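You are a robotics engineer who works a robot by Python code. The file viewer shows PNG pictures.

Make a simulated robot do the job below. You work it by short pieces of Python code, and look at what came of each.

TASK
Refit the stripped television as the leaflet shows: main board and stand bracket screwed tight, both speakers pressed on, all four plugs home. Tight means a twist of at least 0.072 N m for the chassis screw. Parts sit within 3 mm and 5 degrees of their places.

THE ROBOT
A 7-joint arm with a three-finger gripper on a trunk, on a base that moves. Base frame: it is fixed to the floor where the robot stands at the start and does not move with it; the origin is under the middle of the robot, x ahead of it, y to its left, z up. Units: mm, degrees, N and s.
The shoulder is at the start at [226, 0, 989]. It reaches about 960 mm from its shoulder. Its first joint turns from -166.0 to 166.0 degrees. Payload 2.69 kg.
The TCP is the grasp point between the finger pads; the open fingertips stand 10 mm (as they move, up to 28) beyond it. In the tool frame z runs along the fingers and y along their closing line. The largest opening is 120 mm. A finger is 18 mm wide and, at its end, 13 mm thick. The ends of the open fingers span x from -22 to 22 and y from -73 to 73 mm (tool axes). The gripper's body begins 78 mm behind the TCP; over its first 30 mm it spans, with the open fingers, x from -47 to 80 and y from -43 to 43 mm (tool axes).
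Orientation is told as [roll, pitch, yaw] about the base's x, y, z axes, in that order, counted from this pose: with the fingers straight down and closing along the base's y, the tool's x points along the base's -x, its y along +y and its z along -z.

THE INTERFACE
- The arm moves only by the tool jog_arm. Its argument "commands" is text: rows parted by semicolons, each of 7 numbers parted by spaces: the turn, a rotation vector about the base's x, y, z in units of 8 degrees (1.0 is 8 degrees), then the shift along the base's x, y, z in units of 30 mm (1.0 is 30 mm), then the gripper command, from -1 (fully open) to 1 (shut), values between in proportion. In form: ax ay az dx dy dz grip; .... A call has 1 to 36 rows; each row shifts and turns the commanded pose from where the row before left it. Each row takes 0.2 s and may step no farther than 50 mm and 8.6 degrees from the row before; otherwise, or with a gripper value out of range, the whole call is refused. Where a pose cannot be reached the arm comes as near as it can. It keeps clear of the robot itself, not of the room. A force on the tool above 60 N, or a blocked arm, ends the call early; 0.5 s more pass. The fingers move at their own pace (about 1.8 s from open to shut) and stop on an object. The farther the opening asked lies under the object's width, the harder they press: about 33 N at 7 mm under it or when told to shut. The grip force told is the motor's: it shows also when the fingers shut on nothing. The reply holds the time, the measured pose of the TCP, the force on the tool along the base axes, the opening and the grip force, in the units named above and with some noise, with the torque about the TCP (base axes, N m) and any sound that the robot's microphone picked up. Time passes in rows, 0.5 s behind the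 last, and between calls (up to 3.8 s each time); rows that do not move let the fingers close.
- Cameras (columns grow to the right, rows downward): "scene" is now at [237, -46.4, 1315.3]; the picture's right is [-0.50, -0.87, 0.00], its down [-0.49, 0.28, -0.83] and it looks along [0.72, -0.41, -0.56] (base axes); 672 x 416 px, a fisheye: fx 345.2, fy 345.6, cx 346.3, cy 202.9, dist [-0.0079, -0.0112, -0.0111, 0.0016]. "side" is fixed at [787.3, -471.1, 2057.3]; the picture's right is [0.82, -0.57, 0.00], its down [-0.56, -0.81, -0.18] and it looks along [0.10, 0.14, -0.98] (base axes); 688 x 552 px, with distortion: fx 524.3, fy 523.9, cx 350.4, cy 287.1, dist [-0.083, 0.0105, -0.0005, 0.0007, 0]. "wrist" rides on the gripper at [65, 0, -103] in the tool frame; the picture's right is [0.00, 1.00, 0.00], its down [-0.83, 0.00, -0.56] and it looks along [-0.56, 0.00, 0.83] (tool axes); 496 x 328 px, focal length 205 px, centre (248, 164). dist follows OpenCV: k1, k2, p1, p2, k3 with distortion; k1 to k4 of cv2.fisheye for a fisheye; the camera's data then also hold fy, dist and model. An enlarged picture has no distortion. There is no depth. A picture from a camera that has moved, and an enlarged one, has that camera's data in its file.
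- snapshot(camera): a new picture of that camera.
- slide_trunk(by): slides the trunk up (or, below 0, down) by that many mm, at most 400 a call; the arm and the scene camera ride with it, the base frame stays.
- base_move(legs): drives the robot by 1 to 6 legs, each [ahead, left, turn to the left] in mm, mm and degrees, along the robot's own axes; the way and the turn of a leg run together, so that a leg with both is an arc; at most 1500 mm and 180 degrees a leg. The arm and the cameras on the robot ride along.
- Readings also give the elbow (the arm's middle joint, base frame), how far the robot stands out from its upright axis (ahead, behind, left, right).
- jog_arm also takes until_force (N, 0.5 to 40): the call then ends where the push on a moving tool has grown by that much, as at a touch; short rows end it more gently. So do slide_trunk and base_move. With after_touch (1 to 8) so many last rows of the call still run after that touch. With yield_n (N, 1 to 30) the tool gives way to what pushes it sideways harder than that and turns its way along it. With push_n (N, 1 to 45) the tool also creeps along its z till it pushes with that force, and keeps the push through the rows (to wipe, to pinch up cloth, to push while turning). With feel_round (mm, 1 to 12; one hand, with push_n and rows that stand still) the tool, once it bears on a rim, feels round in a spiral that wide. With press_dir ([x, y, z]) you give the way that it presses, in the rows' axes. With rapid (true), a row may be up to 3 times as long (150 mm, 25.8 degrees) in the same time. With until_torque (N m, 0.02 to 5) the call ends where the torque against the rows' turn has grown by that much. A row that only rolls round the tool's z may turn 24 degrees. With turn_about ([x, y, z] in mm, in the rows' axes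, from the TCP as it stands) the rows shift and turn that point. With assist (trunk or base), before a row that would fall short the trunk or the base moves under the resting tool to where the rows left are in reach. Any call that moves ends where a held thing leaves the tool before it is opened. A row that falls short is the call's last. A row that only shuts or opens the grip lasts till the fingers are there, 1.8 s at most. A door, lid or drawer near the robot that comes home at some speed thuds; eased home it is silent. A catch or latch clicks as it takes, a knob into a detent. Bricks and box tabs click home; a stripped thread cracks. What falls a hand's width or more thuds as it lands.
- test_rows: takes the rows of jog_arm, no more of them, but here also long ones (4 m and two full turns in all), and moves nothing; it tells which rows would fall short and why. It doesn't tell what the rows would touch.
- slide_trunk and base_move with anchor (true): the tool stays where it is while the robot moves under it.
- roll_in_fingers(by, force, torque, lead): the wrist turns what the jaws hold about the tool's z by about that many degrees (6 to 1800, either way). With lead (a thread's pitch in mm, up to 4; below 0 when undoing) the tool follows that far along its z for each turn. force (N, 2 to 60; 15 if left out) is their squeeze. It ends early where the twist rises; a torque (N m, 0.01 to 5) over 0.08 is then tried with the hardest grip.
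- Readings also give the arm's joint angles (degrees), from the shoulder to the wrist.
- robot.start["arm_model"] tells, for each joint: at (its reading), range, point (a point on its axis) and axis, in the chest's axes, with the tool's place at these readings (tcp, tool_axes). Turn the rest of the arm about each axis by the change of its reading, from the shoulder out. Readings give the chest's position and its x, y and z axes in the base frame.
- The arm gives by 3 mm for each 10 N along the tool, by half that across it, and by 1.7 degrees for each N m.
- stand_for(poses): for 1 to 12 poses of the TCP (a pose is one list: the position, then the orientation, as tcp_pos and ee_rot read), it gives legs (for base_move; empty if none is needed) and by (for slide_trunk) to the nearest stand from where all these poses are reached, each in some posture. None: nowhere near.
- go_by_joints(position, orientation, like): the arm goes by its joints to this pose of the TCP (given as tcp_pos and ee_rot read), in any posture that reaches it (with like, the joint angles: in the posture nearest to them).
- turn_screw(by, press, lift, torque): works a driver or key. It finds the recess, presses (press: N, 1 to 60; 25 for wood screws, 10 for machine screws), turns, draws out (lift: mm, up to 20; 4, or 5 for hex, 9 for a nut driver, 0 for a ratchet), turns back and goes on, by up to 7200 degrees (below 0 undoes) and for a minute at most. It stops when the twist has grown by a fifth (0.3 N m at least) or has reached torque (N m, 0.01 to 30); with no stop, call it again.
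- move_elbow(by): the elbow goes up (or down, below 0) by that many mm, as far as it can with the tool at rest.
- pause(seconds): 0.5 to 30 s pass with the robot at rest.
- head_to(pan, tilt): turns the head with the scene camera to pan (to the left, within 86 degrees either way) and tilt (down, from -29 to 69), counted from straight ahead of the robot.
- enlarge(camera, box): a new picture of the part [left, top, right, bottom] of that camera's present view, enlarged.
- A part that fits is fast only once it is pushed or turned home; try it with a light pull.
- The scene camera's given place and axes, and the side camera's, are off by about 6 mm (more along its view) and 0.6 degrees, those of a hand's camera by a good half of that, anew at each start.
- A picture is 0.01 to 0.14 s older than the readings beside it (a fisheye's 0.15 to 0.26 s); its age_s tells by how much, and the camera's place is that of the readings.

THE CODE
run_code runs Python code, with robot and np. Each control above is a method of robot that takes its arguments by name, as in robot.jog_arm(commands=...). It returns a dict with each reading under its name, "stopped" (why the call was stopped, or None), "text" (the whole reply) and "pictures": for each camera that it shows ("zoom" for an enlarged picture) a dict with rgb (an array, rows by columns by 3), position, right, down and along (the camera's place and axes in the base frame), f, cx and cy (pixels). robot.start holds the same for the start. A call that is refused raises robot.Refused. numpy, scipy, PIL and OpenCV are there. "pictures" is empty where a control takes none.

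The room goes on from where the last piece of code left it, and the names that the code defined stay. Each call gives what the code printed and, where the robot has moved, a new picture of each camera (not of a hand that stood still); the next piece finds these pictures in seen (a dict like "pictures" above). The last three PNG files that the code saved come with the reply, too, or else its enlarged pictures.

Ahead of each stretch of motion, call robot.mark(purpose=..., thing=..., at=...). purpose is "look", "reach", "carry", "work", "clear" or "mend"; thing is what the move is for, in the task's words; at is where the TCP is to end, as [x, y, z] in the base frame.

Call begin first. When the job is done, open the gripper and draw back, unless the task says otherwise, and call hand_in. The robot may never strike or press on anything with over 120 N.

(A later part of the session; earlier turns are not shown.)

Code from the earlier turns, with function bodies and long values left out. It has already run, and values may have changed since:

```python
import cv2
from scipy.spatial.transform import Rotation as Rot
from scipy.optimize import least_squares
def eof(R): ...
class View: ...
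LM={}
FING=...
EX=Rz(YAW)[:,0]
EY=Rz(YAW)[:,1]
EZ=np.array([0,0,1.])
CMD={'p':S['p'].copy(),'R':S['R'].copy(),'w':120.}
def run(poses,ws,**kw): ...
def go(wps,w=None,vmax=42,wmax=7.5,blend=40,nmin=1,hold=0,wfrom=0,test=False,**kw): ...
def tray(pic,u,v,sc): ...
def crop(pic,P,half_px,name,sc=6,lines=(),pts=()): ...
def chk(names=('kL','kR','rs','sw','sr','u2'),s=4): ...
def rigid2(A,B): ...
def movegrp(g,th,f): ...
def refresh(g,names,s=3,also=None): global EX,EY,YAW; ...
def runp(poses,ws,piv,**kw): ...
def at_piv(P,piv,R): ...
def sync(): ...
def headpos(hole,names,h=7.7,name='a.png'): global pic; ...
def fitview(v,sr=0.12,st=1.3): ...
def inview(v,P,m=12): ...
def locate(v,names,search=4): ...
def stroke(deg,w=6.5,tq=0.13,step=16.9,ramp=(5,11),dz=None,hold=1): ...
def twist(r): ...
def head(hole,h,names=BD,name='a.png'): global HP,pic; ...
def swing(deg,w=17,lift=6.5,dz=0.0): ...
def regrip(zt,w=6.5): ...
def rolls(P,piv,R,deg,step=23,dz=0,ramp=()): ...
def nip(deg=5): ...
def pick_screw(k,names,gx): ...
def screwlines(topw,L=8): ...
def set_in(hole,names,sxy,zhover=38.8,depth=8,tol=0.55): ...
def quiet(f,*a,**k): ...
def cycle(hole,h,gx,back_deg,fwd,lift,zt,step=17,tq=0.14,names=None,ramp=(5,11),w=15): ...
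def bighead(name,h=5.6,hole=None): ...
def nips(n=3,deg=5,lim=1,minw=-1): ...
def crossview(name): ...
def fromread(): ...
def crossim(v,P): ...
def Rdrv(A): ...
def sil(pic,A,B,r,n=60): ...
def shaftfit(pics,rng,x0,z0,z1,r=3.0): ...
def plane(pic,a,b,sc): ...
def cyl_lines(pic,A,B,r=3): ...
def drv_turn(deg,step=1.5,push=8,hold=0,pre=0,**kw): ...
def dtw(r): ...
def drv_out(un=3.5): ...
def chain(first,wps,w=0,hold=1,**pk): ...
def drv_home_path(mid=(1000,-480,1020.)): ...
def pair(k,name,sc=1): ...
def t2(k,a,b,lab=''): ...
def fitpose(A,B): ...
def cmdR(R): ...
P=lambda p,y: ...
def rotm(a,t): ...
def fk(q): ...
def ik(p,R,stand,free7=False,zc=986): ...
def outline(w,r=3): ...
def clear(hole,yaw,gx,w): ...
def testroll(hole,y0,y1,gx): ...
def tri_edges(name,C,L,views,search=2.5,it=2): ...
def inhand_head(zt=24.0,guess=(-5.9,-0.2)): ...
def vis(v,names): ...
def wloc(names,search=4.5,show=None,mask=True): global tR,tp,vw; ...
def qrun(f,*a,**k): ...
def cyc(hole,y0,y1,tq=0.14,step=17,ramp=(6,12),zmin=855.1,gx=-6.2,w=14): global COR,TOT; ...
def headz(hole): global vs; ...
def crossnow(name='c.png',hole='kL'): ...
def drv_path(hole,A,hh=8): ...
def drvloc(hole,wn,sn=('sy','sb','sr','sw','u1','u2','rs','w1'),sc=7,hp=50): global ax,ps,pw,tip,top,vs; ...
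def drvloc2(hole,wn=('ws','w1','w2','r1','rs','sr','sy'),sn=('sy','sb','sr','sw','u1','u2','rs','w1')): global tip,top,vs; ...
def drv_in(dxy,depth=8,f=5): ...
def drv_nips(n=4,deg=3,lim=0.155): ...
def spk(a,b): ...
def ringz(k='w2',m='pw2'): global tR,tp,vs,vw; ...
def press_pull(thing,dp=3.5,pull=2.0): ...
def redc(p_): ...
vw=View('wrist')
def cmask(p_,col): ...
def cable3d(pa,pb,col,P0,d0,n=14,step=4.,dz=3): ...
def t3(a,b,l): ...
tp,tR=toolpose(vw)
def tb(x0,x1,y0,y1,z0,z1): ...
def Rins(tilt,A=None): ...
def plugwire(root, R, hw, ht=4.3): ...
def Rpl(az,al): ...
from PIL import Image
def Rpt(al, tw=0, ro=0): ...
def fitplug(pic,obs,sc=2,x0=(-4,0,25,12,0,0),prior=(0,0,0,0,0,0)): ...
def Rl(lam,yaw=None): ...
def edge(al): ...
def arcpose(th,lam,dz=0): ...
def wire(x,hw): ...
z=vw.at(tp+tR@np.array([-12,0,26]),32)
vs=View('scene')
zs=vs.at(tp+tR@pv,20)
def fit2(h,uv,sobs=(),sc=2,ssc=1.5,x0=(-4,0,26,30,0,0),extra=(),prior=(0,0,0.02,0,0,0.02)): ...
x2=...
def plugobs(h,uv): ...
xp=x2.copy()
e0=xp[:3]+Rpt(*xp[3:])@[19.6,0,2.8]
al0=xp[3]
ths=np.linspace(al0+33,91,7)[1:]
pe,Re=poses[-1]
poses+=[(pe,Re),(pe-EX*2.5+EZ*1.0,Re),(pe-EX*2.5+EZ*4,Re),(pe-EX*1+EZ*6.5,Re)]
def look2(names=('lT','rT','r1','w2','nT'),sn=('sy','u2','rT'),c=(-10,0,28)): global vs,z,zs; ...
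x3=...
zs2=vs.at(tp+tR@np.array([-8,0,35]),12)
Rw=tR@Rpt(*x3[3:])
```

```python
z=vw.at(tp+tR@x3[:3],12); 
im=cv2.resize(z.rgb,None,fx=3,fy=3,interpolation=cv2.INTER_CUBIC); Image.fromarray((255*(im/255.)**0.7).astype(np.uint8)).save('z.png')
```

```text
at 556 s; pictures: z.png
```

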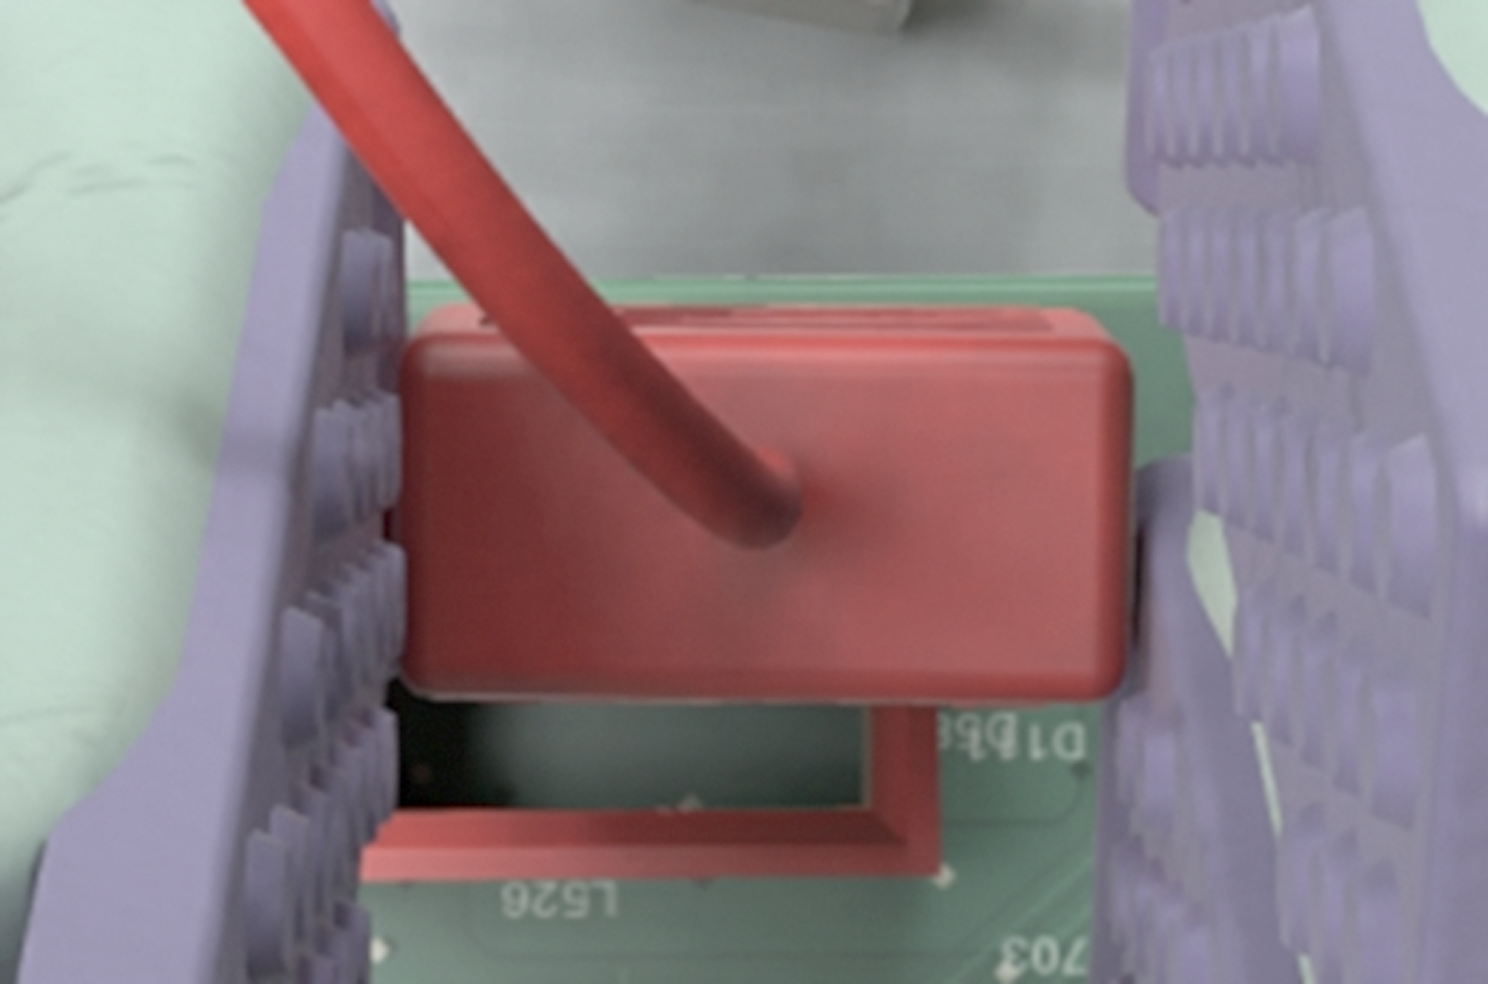

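```python
ex=[((.75,-9,4.5),(400,698)),((.75,9,4.5),(1132,703)),((.75,-9,-4.5),(402,332)),((.75,9,-4.5),(1135,337)),((11.25,-8.25,-4.5),(458,303)),((11.25,8.25,-4.5),(1075,308))]
x3=fit2(9,[],[((0.25,8.75,-4.3),(459,467)),((11.75,8.75,-4.3),(445,515)),((19.8,6.9,-2.9),(447,553)),((19.8,-6.9,-2.9),(497,603))],sc=3,extra=ex*4,x0=(-3,0,25,60,0,0))
zs2.save('a.png',2,lines=plugwire(tp+tR@x3[:3],tR@Rpt(*x3[3:]),9,4.5))
Rw=tR@Rpt(*x3[3:]); print(Rw, tp+tR@x3[:3]+Rw[:,0]*20, LM['sr'])
x3b=fit2(9,[],[],sc=3,extra=ex*4,x0=(-3,0,25,60,0,0))
print(z.onz(941,873,836.73,3),LM['sr']+EX*5.2+EY*9.2)
```

```text
plug root [-2.78  0.1  23.39] al,tw,ro [64.8  -0.28 -1.31] rms 0.28 edge [ 850.41 -162.03  839.69]
[[-0.12  0.09  0.99]
 [ 0.03  1.   -0.08]
 [-0.99  0.02 -0.12]] [ 847.44 -161.78  840.06] [ 853.42 -167.    836.73]
plug root [-3.86  0.2  25.14] al,tw,ro [66.23  0.35 -0.61] rms 0.1 edge [ 849.87 -162.22  837.63]
[ 859.21 -157.92  836.73] [ 859.32 -158.24  836.73]
at 556 s; pictures: a.png
```

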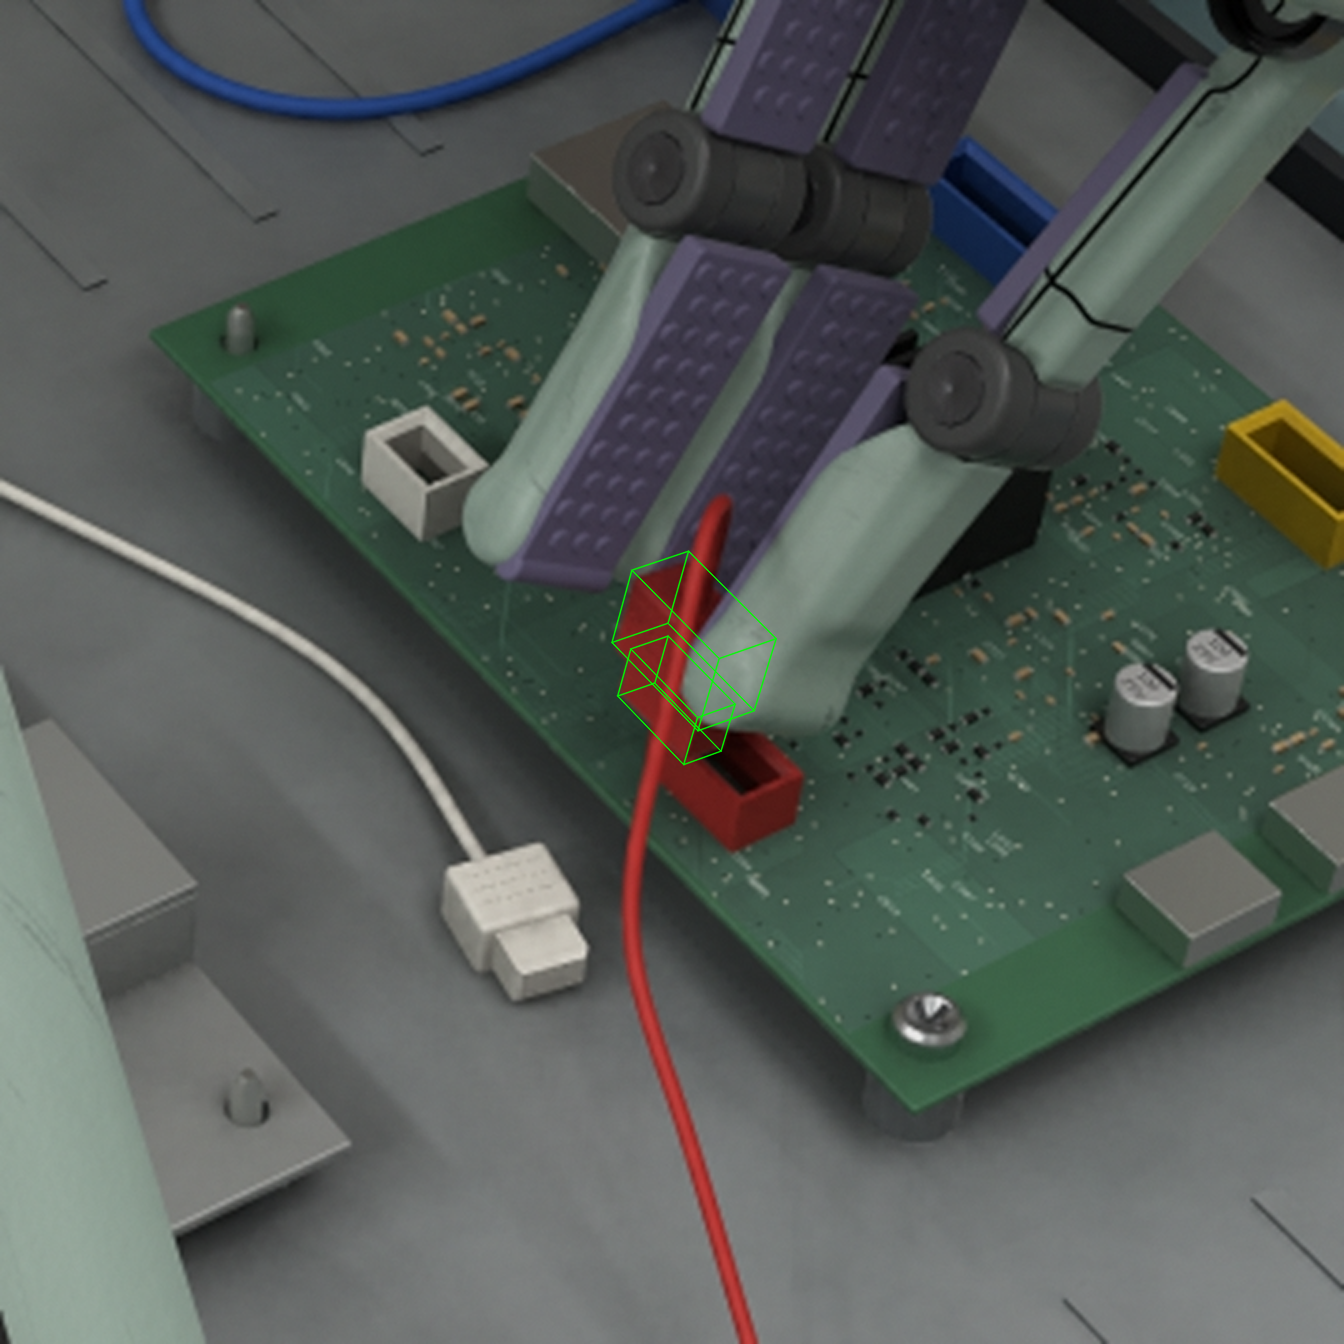

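```python
xp=np.array([-3.3,0.15,24.3,65.5,0,-0.8])
def over(k,x,h):
    Rp_=Rpt(*x[3:]); Rw=np.array([-EZ,EY,EX]).T
    return at_piv(LM[k]+EZ*h,x[:3]+Rp_[:,0]*20,Rw@Rp_.T)
sync(); CMD['R']=tR.copy()
tg=over('sr',xp,1.6); print(tg[0],eof(tg[1]))
robot.mark(purpose='carry',thing='red plug, into the red socket',at=[float(x) for x in tg[0]-EZ*9.6])
r=go([tg],nmin=4,hold=1)
wloc(['lT','rT','r1','w2','nT'],mask=False)
def tiprel(k,x):
    Rw=tR@Rpt(*x[3:]); d=tp+tR@x[:3]+Rw[:,0]*20-LM[k]; print('tip rel socket',np.round([d@EX,d@EY,d[2]],2),'axis',np.degrees([Rw[:,0]@EX,Rw[:,0]@EY]).round(1),'yaw',np.degrees(-Rw[:,1]@EX).round(1)); return d
tiprel('sr',xp)
def zback(x,half=12):
    global z
    z=vw.at(tp+tR@x[:3],half); im=cv2.resize(z.rgb,None,fx=3,fy=3,interpolation=cv2.INTER_CUBIC); Image.fromarray((255*(im/255.)**0.7).astype(np.uint8)).save('z.png')
zback(xp)
vs=View('scene'); locate(vs,['sy','u2','nT']); zs=vs.at(LM['sr']+EZ*8,12); zs.save('zs.png',1.5,lines=plugwire(tp+tR@xp[:3],tR@Rpt(*xp[3:]),9,4.5)[6:])
```

```text
[ 860.48 -167.37  881.81] [-0.8 24.5 -4.5]
t=556.6 p=[ 859.  -168.7  881.6] e=[-0.9 24.6 -5.1] F=[-0.7  0.   0.2] M=[-0.02  0.01 -0.03] w=18.3 g=12.4 q=[ -59.  115.   98.   92. -115. -106.    1.] chest=[ 438.2 -548.2  986.9]
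    joints allow a turn about the tool's z of: [170.0, -170.0]
    aim [ 860.48 -167.37  881.81] err [-1.48 -1.33 -0.21] [-0.08  0.11 -0.56]
view wrist 293 d [0.04 0.08 0.15 0.69 1.42 0.93] {'r1': 0.16, 'w2': 0.08, 'nT': 0.17} of 3
tool [ 859.91 -168.    882.51] [-0.81 24.67 -4.56] cmd-tool [ 0.57  0.63 -0.7 ]
tip rel socket [-0.65 -0.67  2.32] axis [-0.2 -0. ] yaw -0.1
view scene 294 d [ 0.04 -0.08 -0.09  2.1   1.07  0.17] {'sy': 0.06, 'u2': 0.08, 'nT': 0.07} of 3
at 557 s; pictures: scene, wrist, side, z.png, zs.png
```

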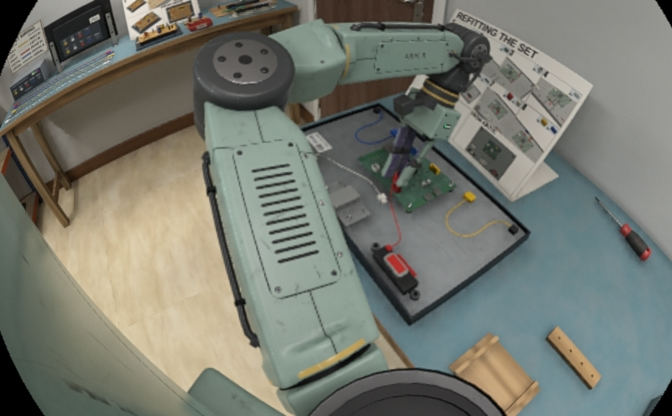

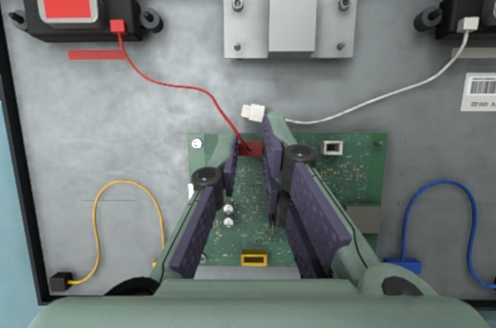

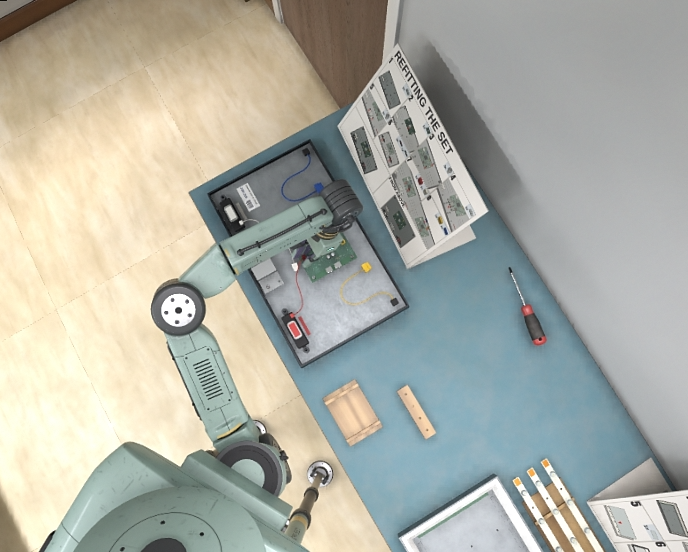

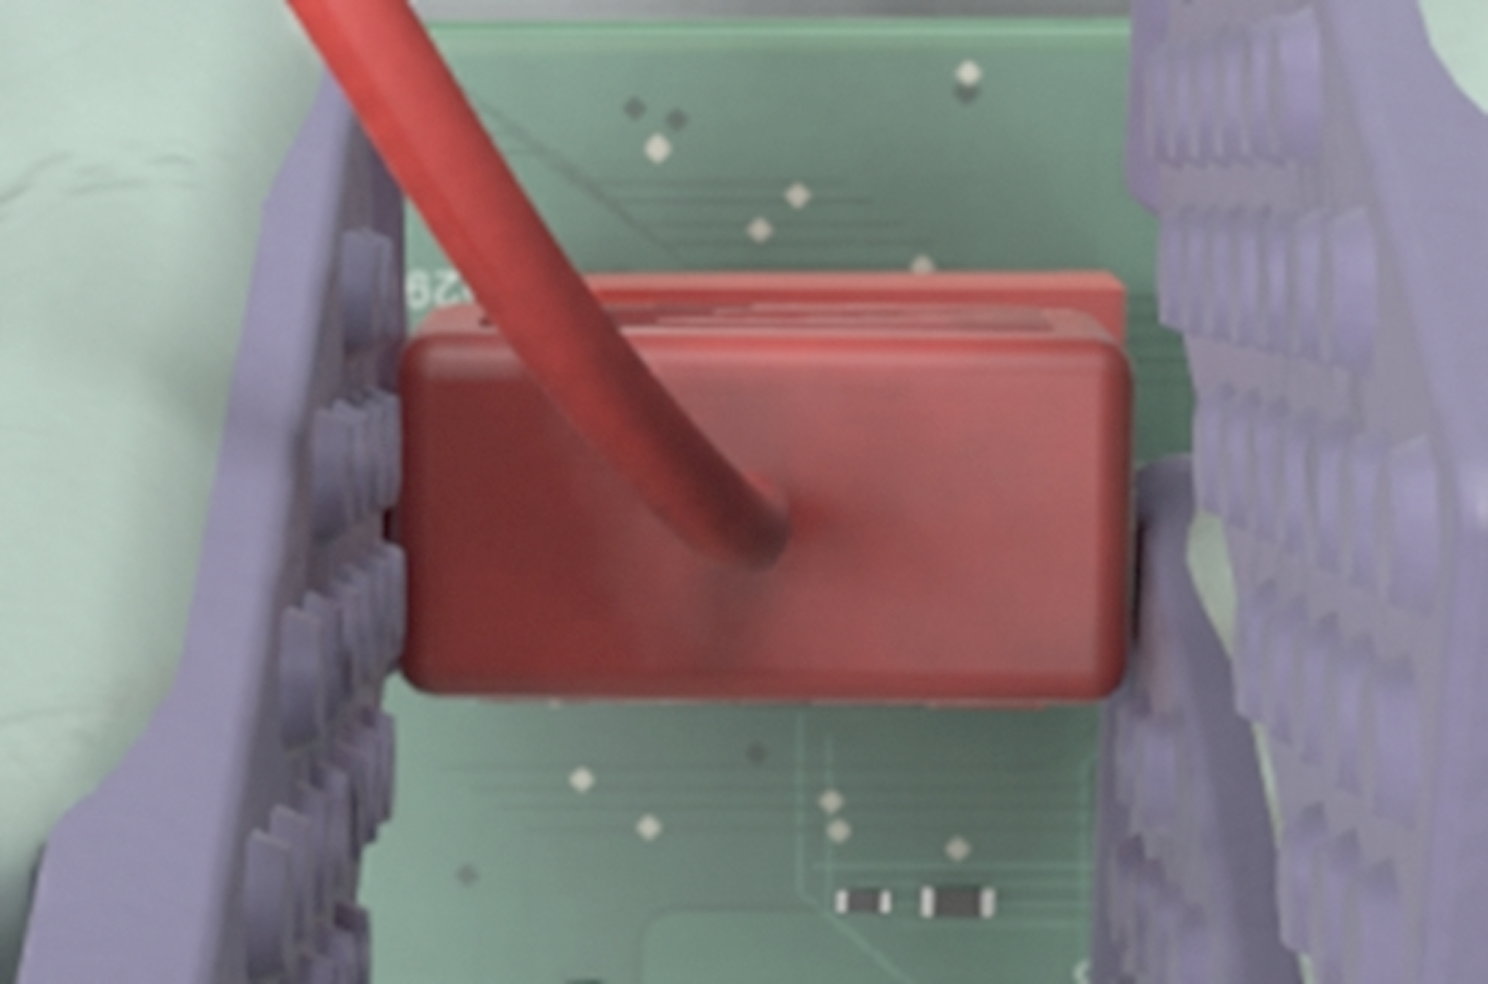

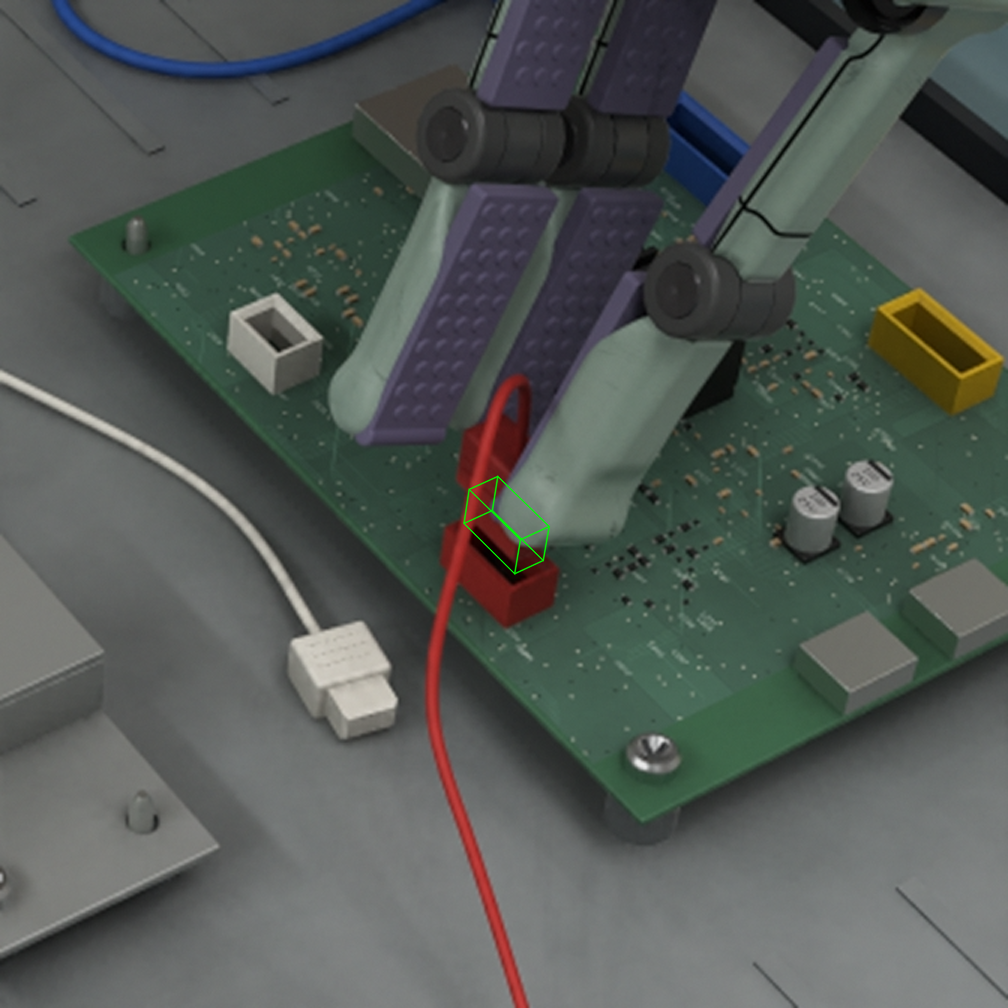

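```python
sync()
poses=[over('sr',xp,h) for h in (1.0,-1,-3,-5,-7,-8.5,-10,-11)]
robot.mark(purpose='work',thing='red plug, press home',at=[float(x) for x in over('sr',xp,-8)[0]])
r=run(poses,[CMD['w']]*len(poses),until_force=10)
wloc(['r1','w2','nT'],mask=False); tiprel('sr',xp)
zback(xp)
vs=View('scene'); locate(vs,['sy','u2','nT']); zs=vs.at(LM['sr']+EZ*8,12); crop(zs,LM['sr']+EZ*5,100,'zs.png',5)
```

```text
t=558.5 p=[ 860.5 -167.7  871.9] e=[-0.8 24.6 -4.9] F=[-0.1  0.8  7. ] M=[0.05 0.03 0.  ] w=18.3 g=13.0 q=[ -58.  114.   99.   92. -114. -106.    1.] chest=[ 438.1 -548.3  987. ]
    joints allow a turn about the tool's z of: [170.0, -170.0] | heard: snap
    aim [ 860.48 -167.37  869.21] err [ 0.02 -0.33  2.69] [ 0.01  0.1  -0.4 ]
view wrist 295 d [-0.01 -0.02  0.11  0.67 -0.14  0.06] {'nT': 0.0} of 1
tool [ 860.53 -167.18  871.66] [-0.61 24.62 -4.43] cmd-tool [-0.05 -0.19 -2.45]
tip rel socket [-0.05  0.33 -8.54] axis [-0.1  0.2] yaw -0.0
view scene 296 d [ 0.05 -0.06 -0.12  1.16  0.82  0.47] {'sy': 0.05, 'u2': 0.06} of 3
at 559 s; pictures: scene, wrist, side, z.png, zs.png
```

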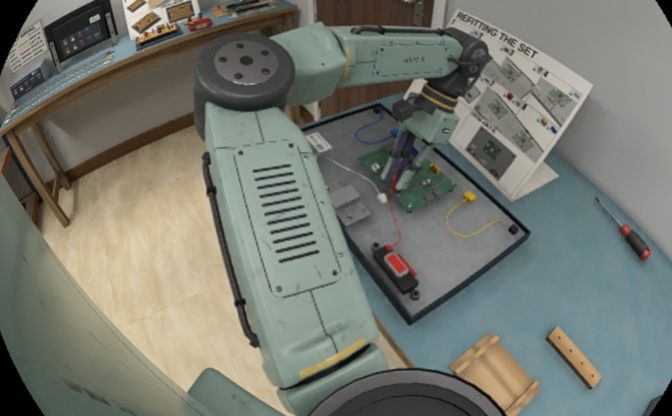

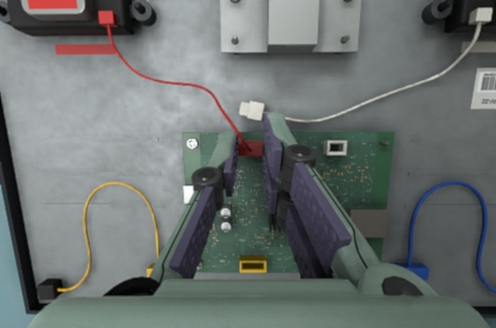

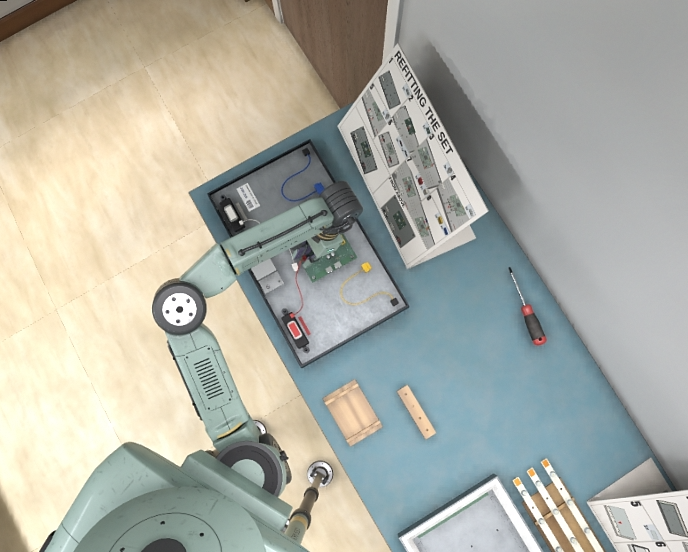

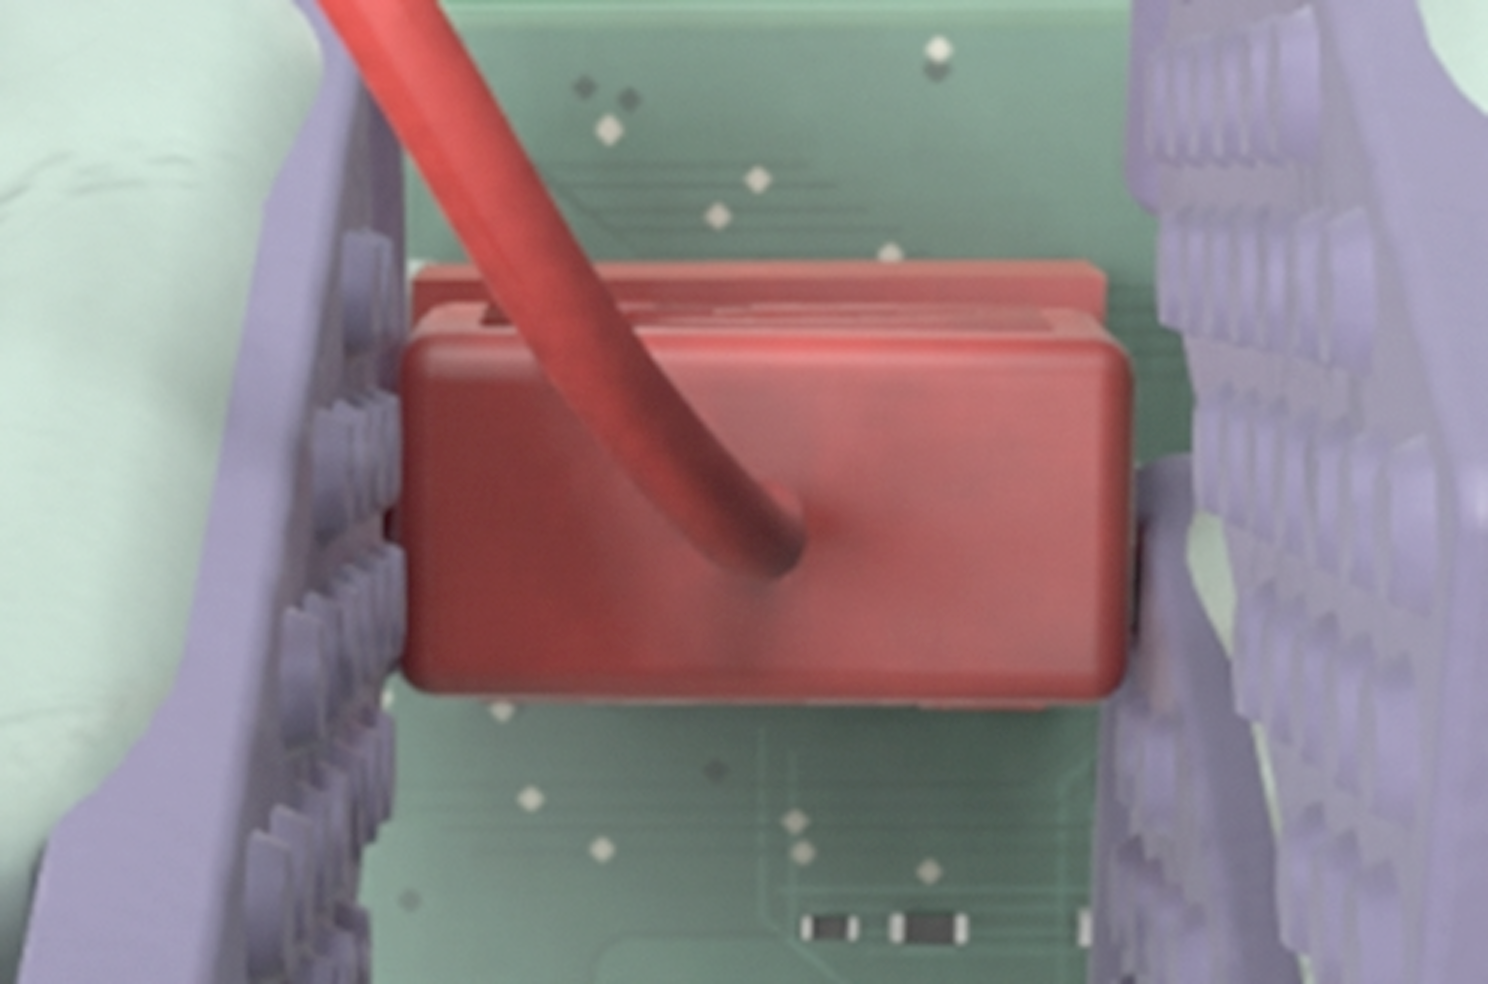

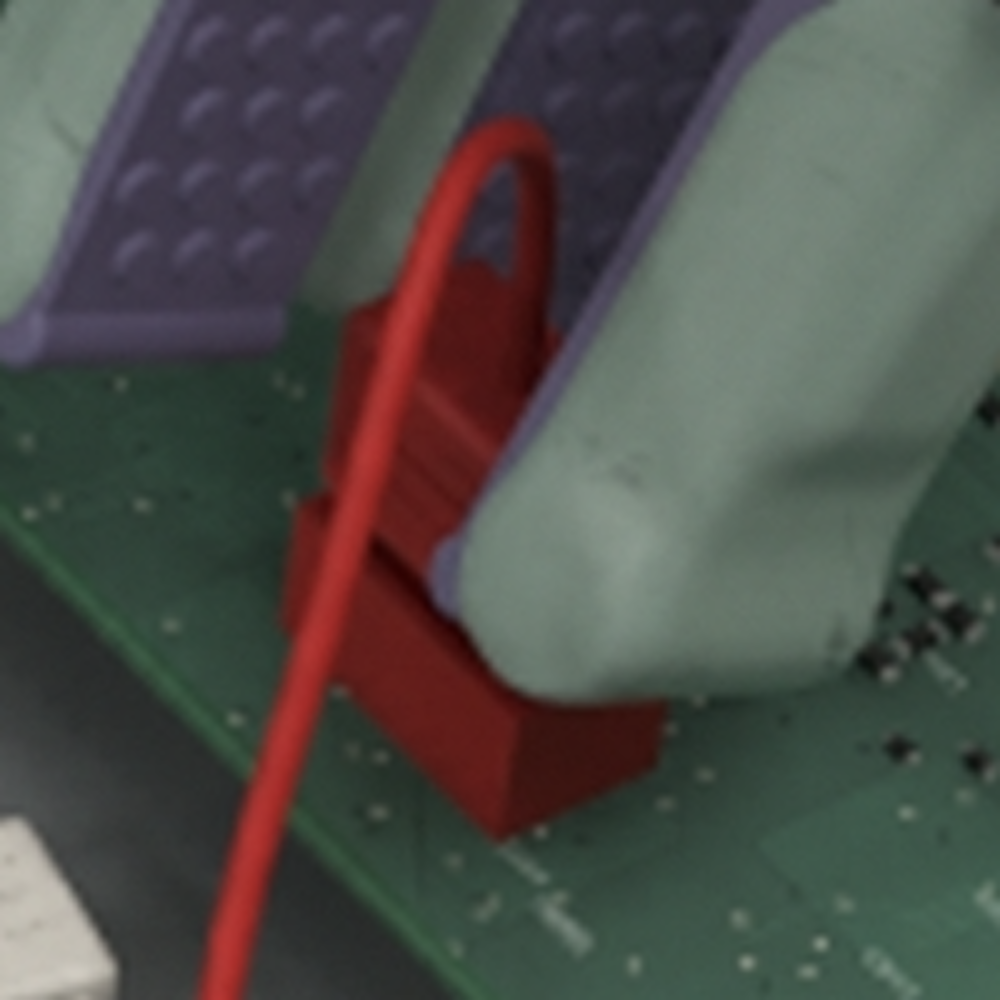

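```python
robot.mark(purpose='work',thing='red plug, try with a light pull',at=[float(x) for x in CMD['p']+EZ*3.4])
p1=CMD['p'].copy(); R_=CMD['R']
r=run([(p1+EZ*d,R_) for d in(1.4,2.4,2.9,3.4,3.4,3.4)],[CMD['w']]*6,until_force=10)
wloc(['nT','sw','sy','r1'],mask=False); tiprel('sr',xp)
z=vw.at([815,-167,820],16); z.save('z.png',3)
vs=View('scene'); locate(vs,['sy','u2','sw']); zs=vs.at(np.array([825,-160,825.]),12); zs.save('zs.png',2)
```

```text
t=559.9 p=[ 860.4 -167.7  871.8] e=[-0.7 24.6 -4.8] F=[ 1.5  2.2 -1.9] M=[ 0.09 -0.05 -0.03] w=18.3 g=13.6 q=[ -59.  114.   99.   92. -114. -106.    1.] chest=[ 438.5 -547.9  986.8]
    mean force: [1.57, 2.13, -2.49] | joints allow a turn about the tool's z of: [170.0, -170.0]
    aim [ 860.48 -167.37  872.61] err [-0.08 -0.33 -0.81] [ 0.1   0.09 -0.34]
view wrist 297 d [ 0.01 -0.12  0.01  0.19  0.42  0.76] {'nT': 0.06, 'sw': 0.05, 'sy': 0.06} of 3
tool [ 860.54 -167.25  871.71] [-0.57 24.43 -4.65] cmd-tool [-0.06 -0.12  0.9 ]
tip rel socket [ 0.1   0.32 -8.51] axis [0.1 0.2] yaw -0.2
view scene 298 d [-0.02 -0.12 -0.07  1.07  0.96  0.46] {'sy': 0.05, 'u2': 0.08, 'sw': 0.04} of 3
at 560 s; pictures: scene, wrist, side, z.png, zs.png
```

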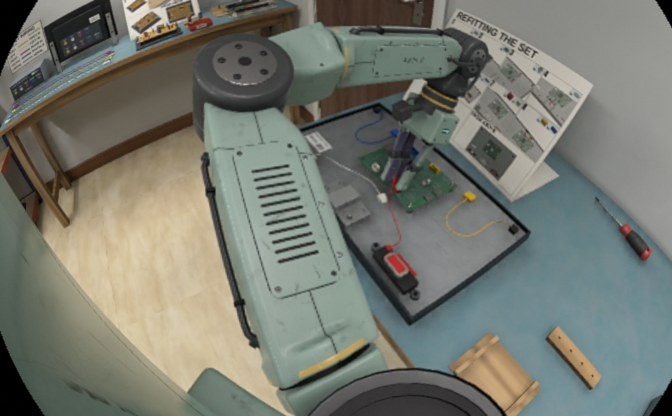

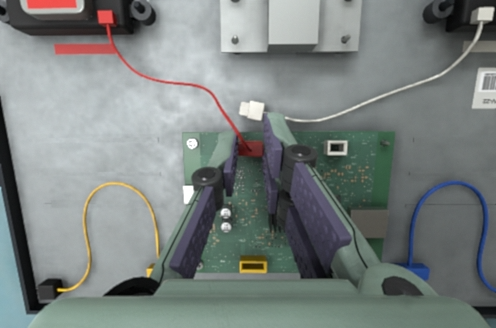

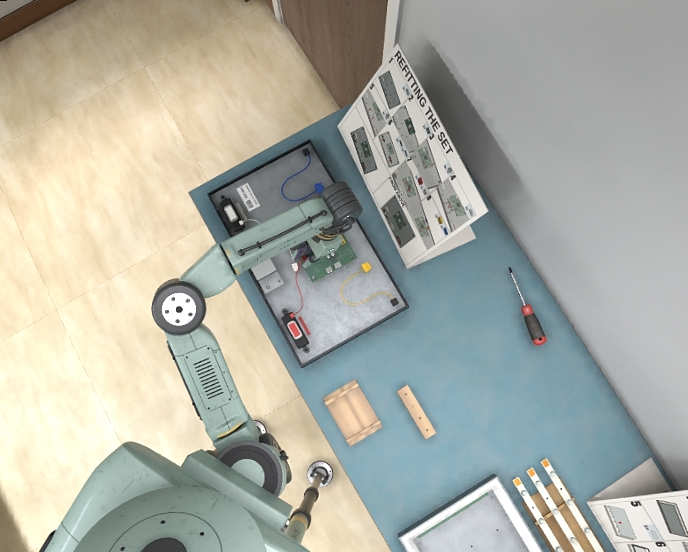

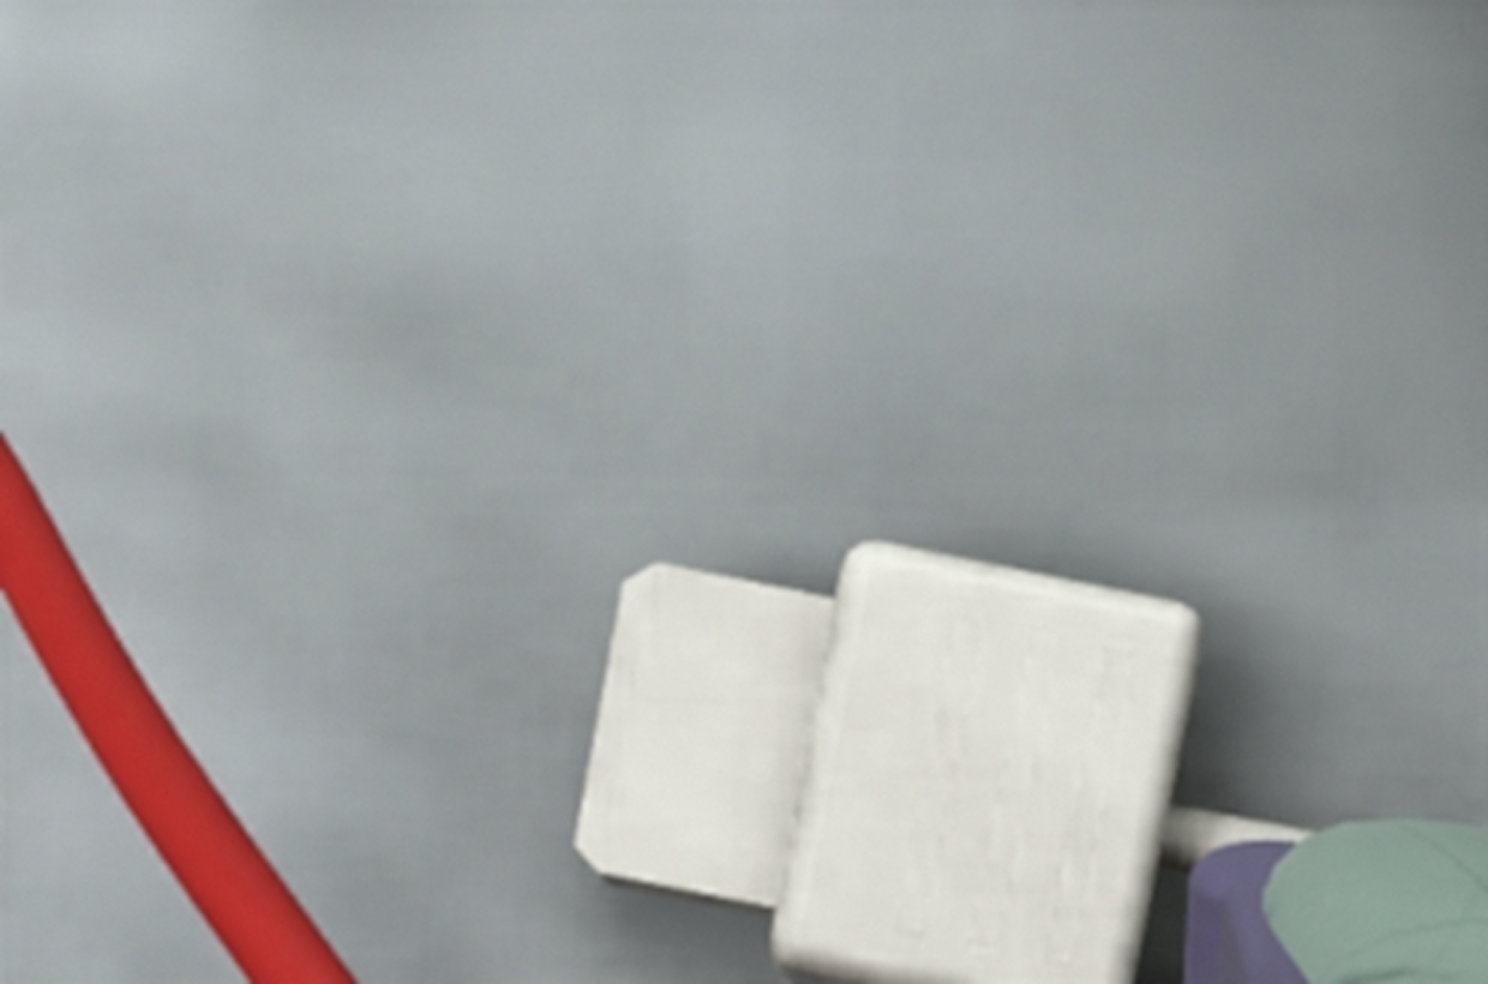

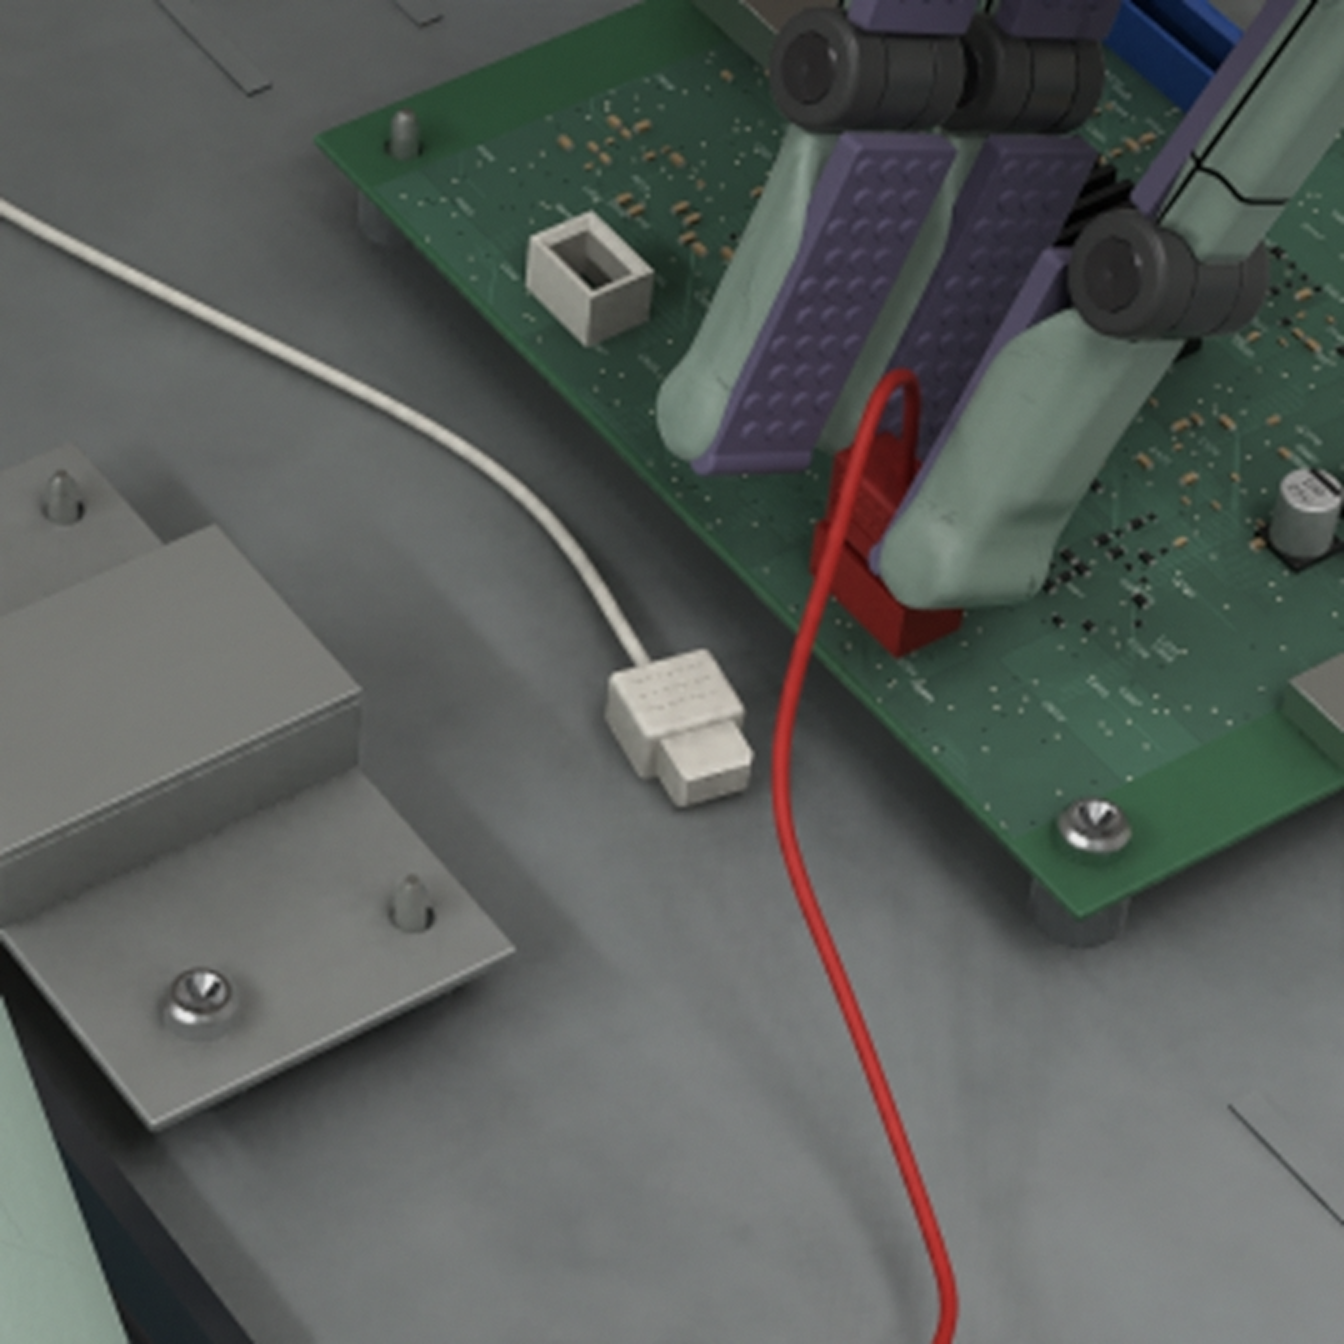

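```python
def fitw(ob,x0,prior=(0,0,0,0,0.02,0.2)):
    def RR(x): return Rpl(x[3],x[4])@Rot.from_euler('x',x[5],degrees=True).as_matrix()
    def res(x):
        R=RR(x); out=[]
        for q,(o,d) in ob:
            P=x[:3]+R@np.array(q,float)-o; out+=list(P-d*(P@d))
        return np.r_[out,(x-np.array(x0))*np.array(prior)]
    s=least_squares(res,np.array(x0,float)); print('root',s.x[:3],'az,al,ro',s.x[3:],'rms',np.sqrt(2*s.cost/len(ob)).round(2)); return s.x
ob=[((12,-7,4),z.ray(850,535,3)),((12,7,4),z.ray(771,960,3)),((0,-7,4),z.ray(1202,605,3)),((20,-5,2.5),z.ray(627,555,3)),((20,5,2.5),z.ray(570,868,3)),
    ((.2,-6.8,4.3),zs.ray(610,675,2)),((.2,6.8,4.3),zs.ray(708,649,2)),((11.8,6.8,4.3),zs.ray(745,710,2)),((11.8,-6.8,4.3),zs.ray(648,738,2))]
xw=fitw(ob,(818,-158,819,-105,0,0))
zw=vw.box([120,40,270,160]); zw.save('a.png',2)
print(FING if len(str(FING))<1500 else str(FING)[:1500])
```

```text
root [ 826.55 -154.09  818.16] az,al,ro [-105.67    2.38   -0.14] rms 0.37
[(array([ 0.45, -0.17,  0.87]), (22, 60, 10)), (array([ 0.43, -0.06,  0.9 ]), (4, 60, 10)), (array([ 0.42, -0.01,  0.91]), (-4, 60, 10)), (array([0.4 , 0.09, 0.91]), (-22, 60, 10)), (array([-0.42, -0.09,  0.9 ]), (9, -60, 10)), (array([-0.39,  0.02,  0.92]), (-9, -60, 10))]
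at 560 s; pictures: a.png
```

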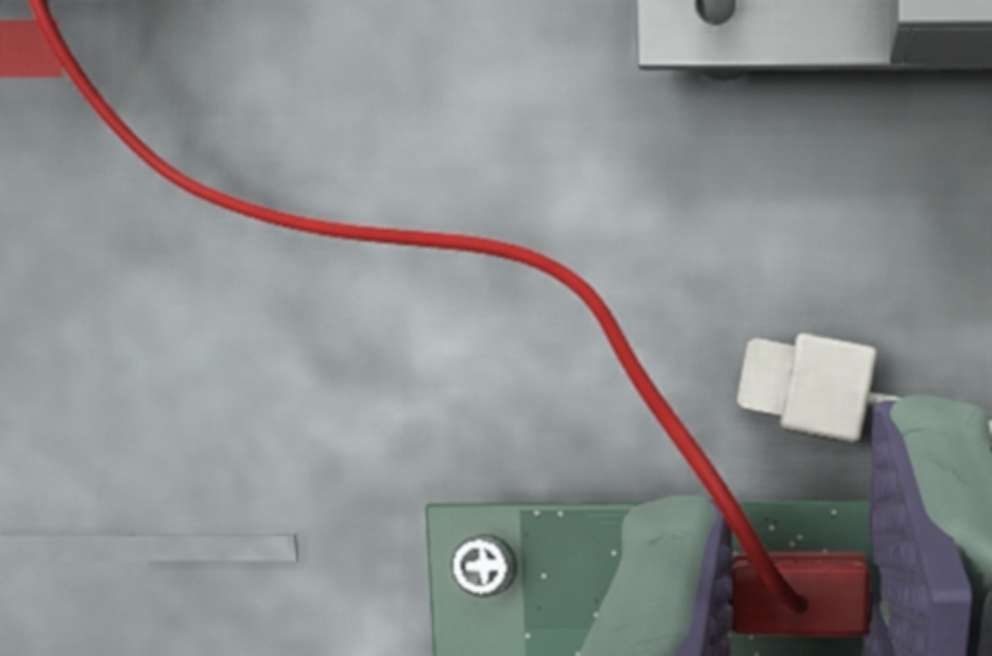

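```python
O_=LM['sr'].copy(); O_[2]=0
def bc(P): d=np.array(P,float)-O_; return np.round([d@EX,d@EY,d[2]],1)
print('board edge',bc(zw.onz(600,504,827.6,2)),bc(zw.onz(850,502,827.6,2)),'corner',bc(zw.onz(427,506,827.6,2)),'nT',bc(LM['nT']),'sw',bc(LM['sw']))
Rw_=Rpl(xw[3],0)
for q in[(0,0,0),(0,7,0),(12,7,0),(20,5,0),(0,-7,0)]: print(q,bc(xw[:3]+Rw_@q))
print('flange corner',bc(zw.onz(640,68,824,2)))
pr=cable3d(zw,zs,'red',zw.onz(745,535,858,2),[-0.8,-0.55,0],n=20,step=4,dz=8)
print([bc(p).tolist() for p in pr])
zw2=vw.box([250,0,496,163]); zw2.save('a.png',2)
```

```text
board edge [-12.2 -29.  827.6] [-12.4   7.5 827.6] corner [-12.  -54.3 827.6] nT [ -3.3 -45.9 831.1] sw [ -0.2  66.  836.7]
(0, 0, 0) [-27.8  10.8 818.2]
(0, 7, 0) [-20.9   9.4 818.2]
(12, 7, 0) [-23.3  -2.4 818.2]
(20, 5, 0) [-26.8  -9.8 818.2]
(0, -7, 0) [-34.7  12.1 818.2]
flange corner [-72.6 -22.2 824. ]
[[-12.3, -8.4, 859.3], [-15.6, -10.6, 859.3], [-18.9, -12.9, 859.3], [-22.2, -15.3, 859.3], [-25.4, -17.5, 859.5], [-29.0, -19.4, 860.4], [-32.3, -21.5, 861.2], [-35.4, -23.9, 861.5], [-38.2, -26.9, 861.7], [-40.4, -30.3, 861.5]]
at 560 s; pictures: a.png
```

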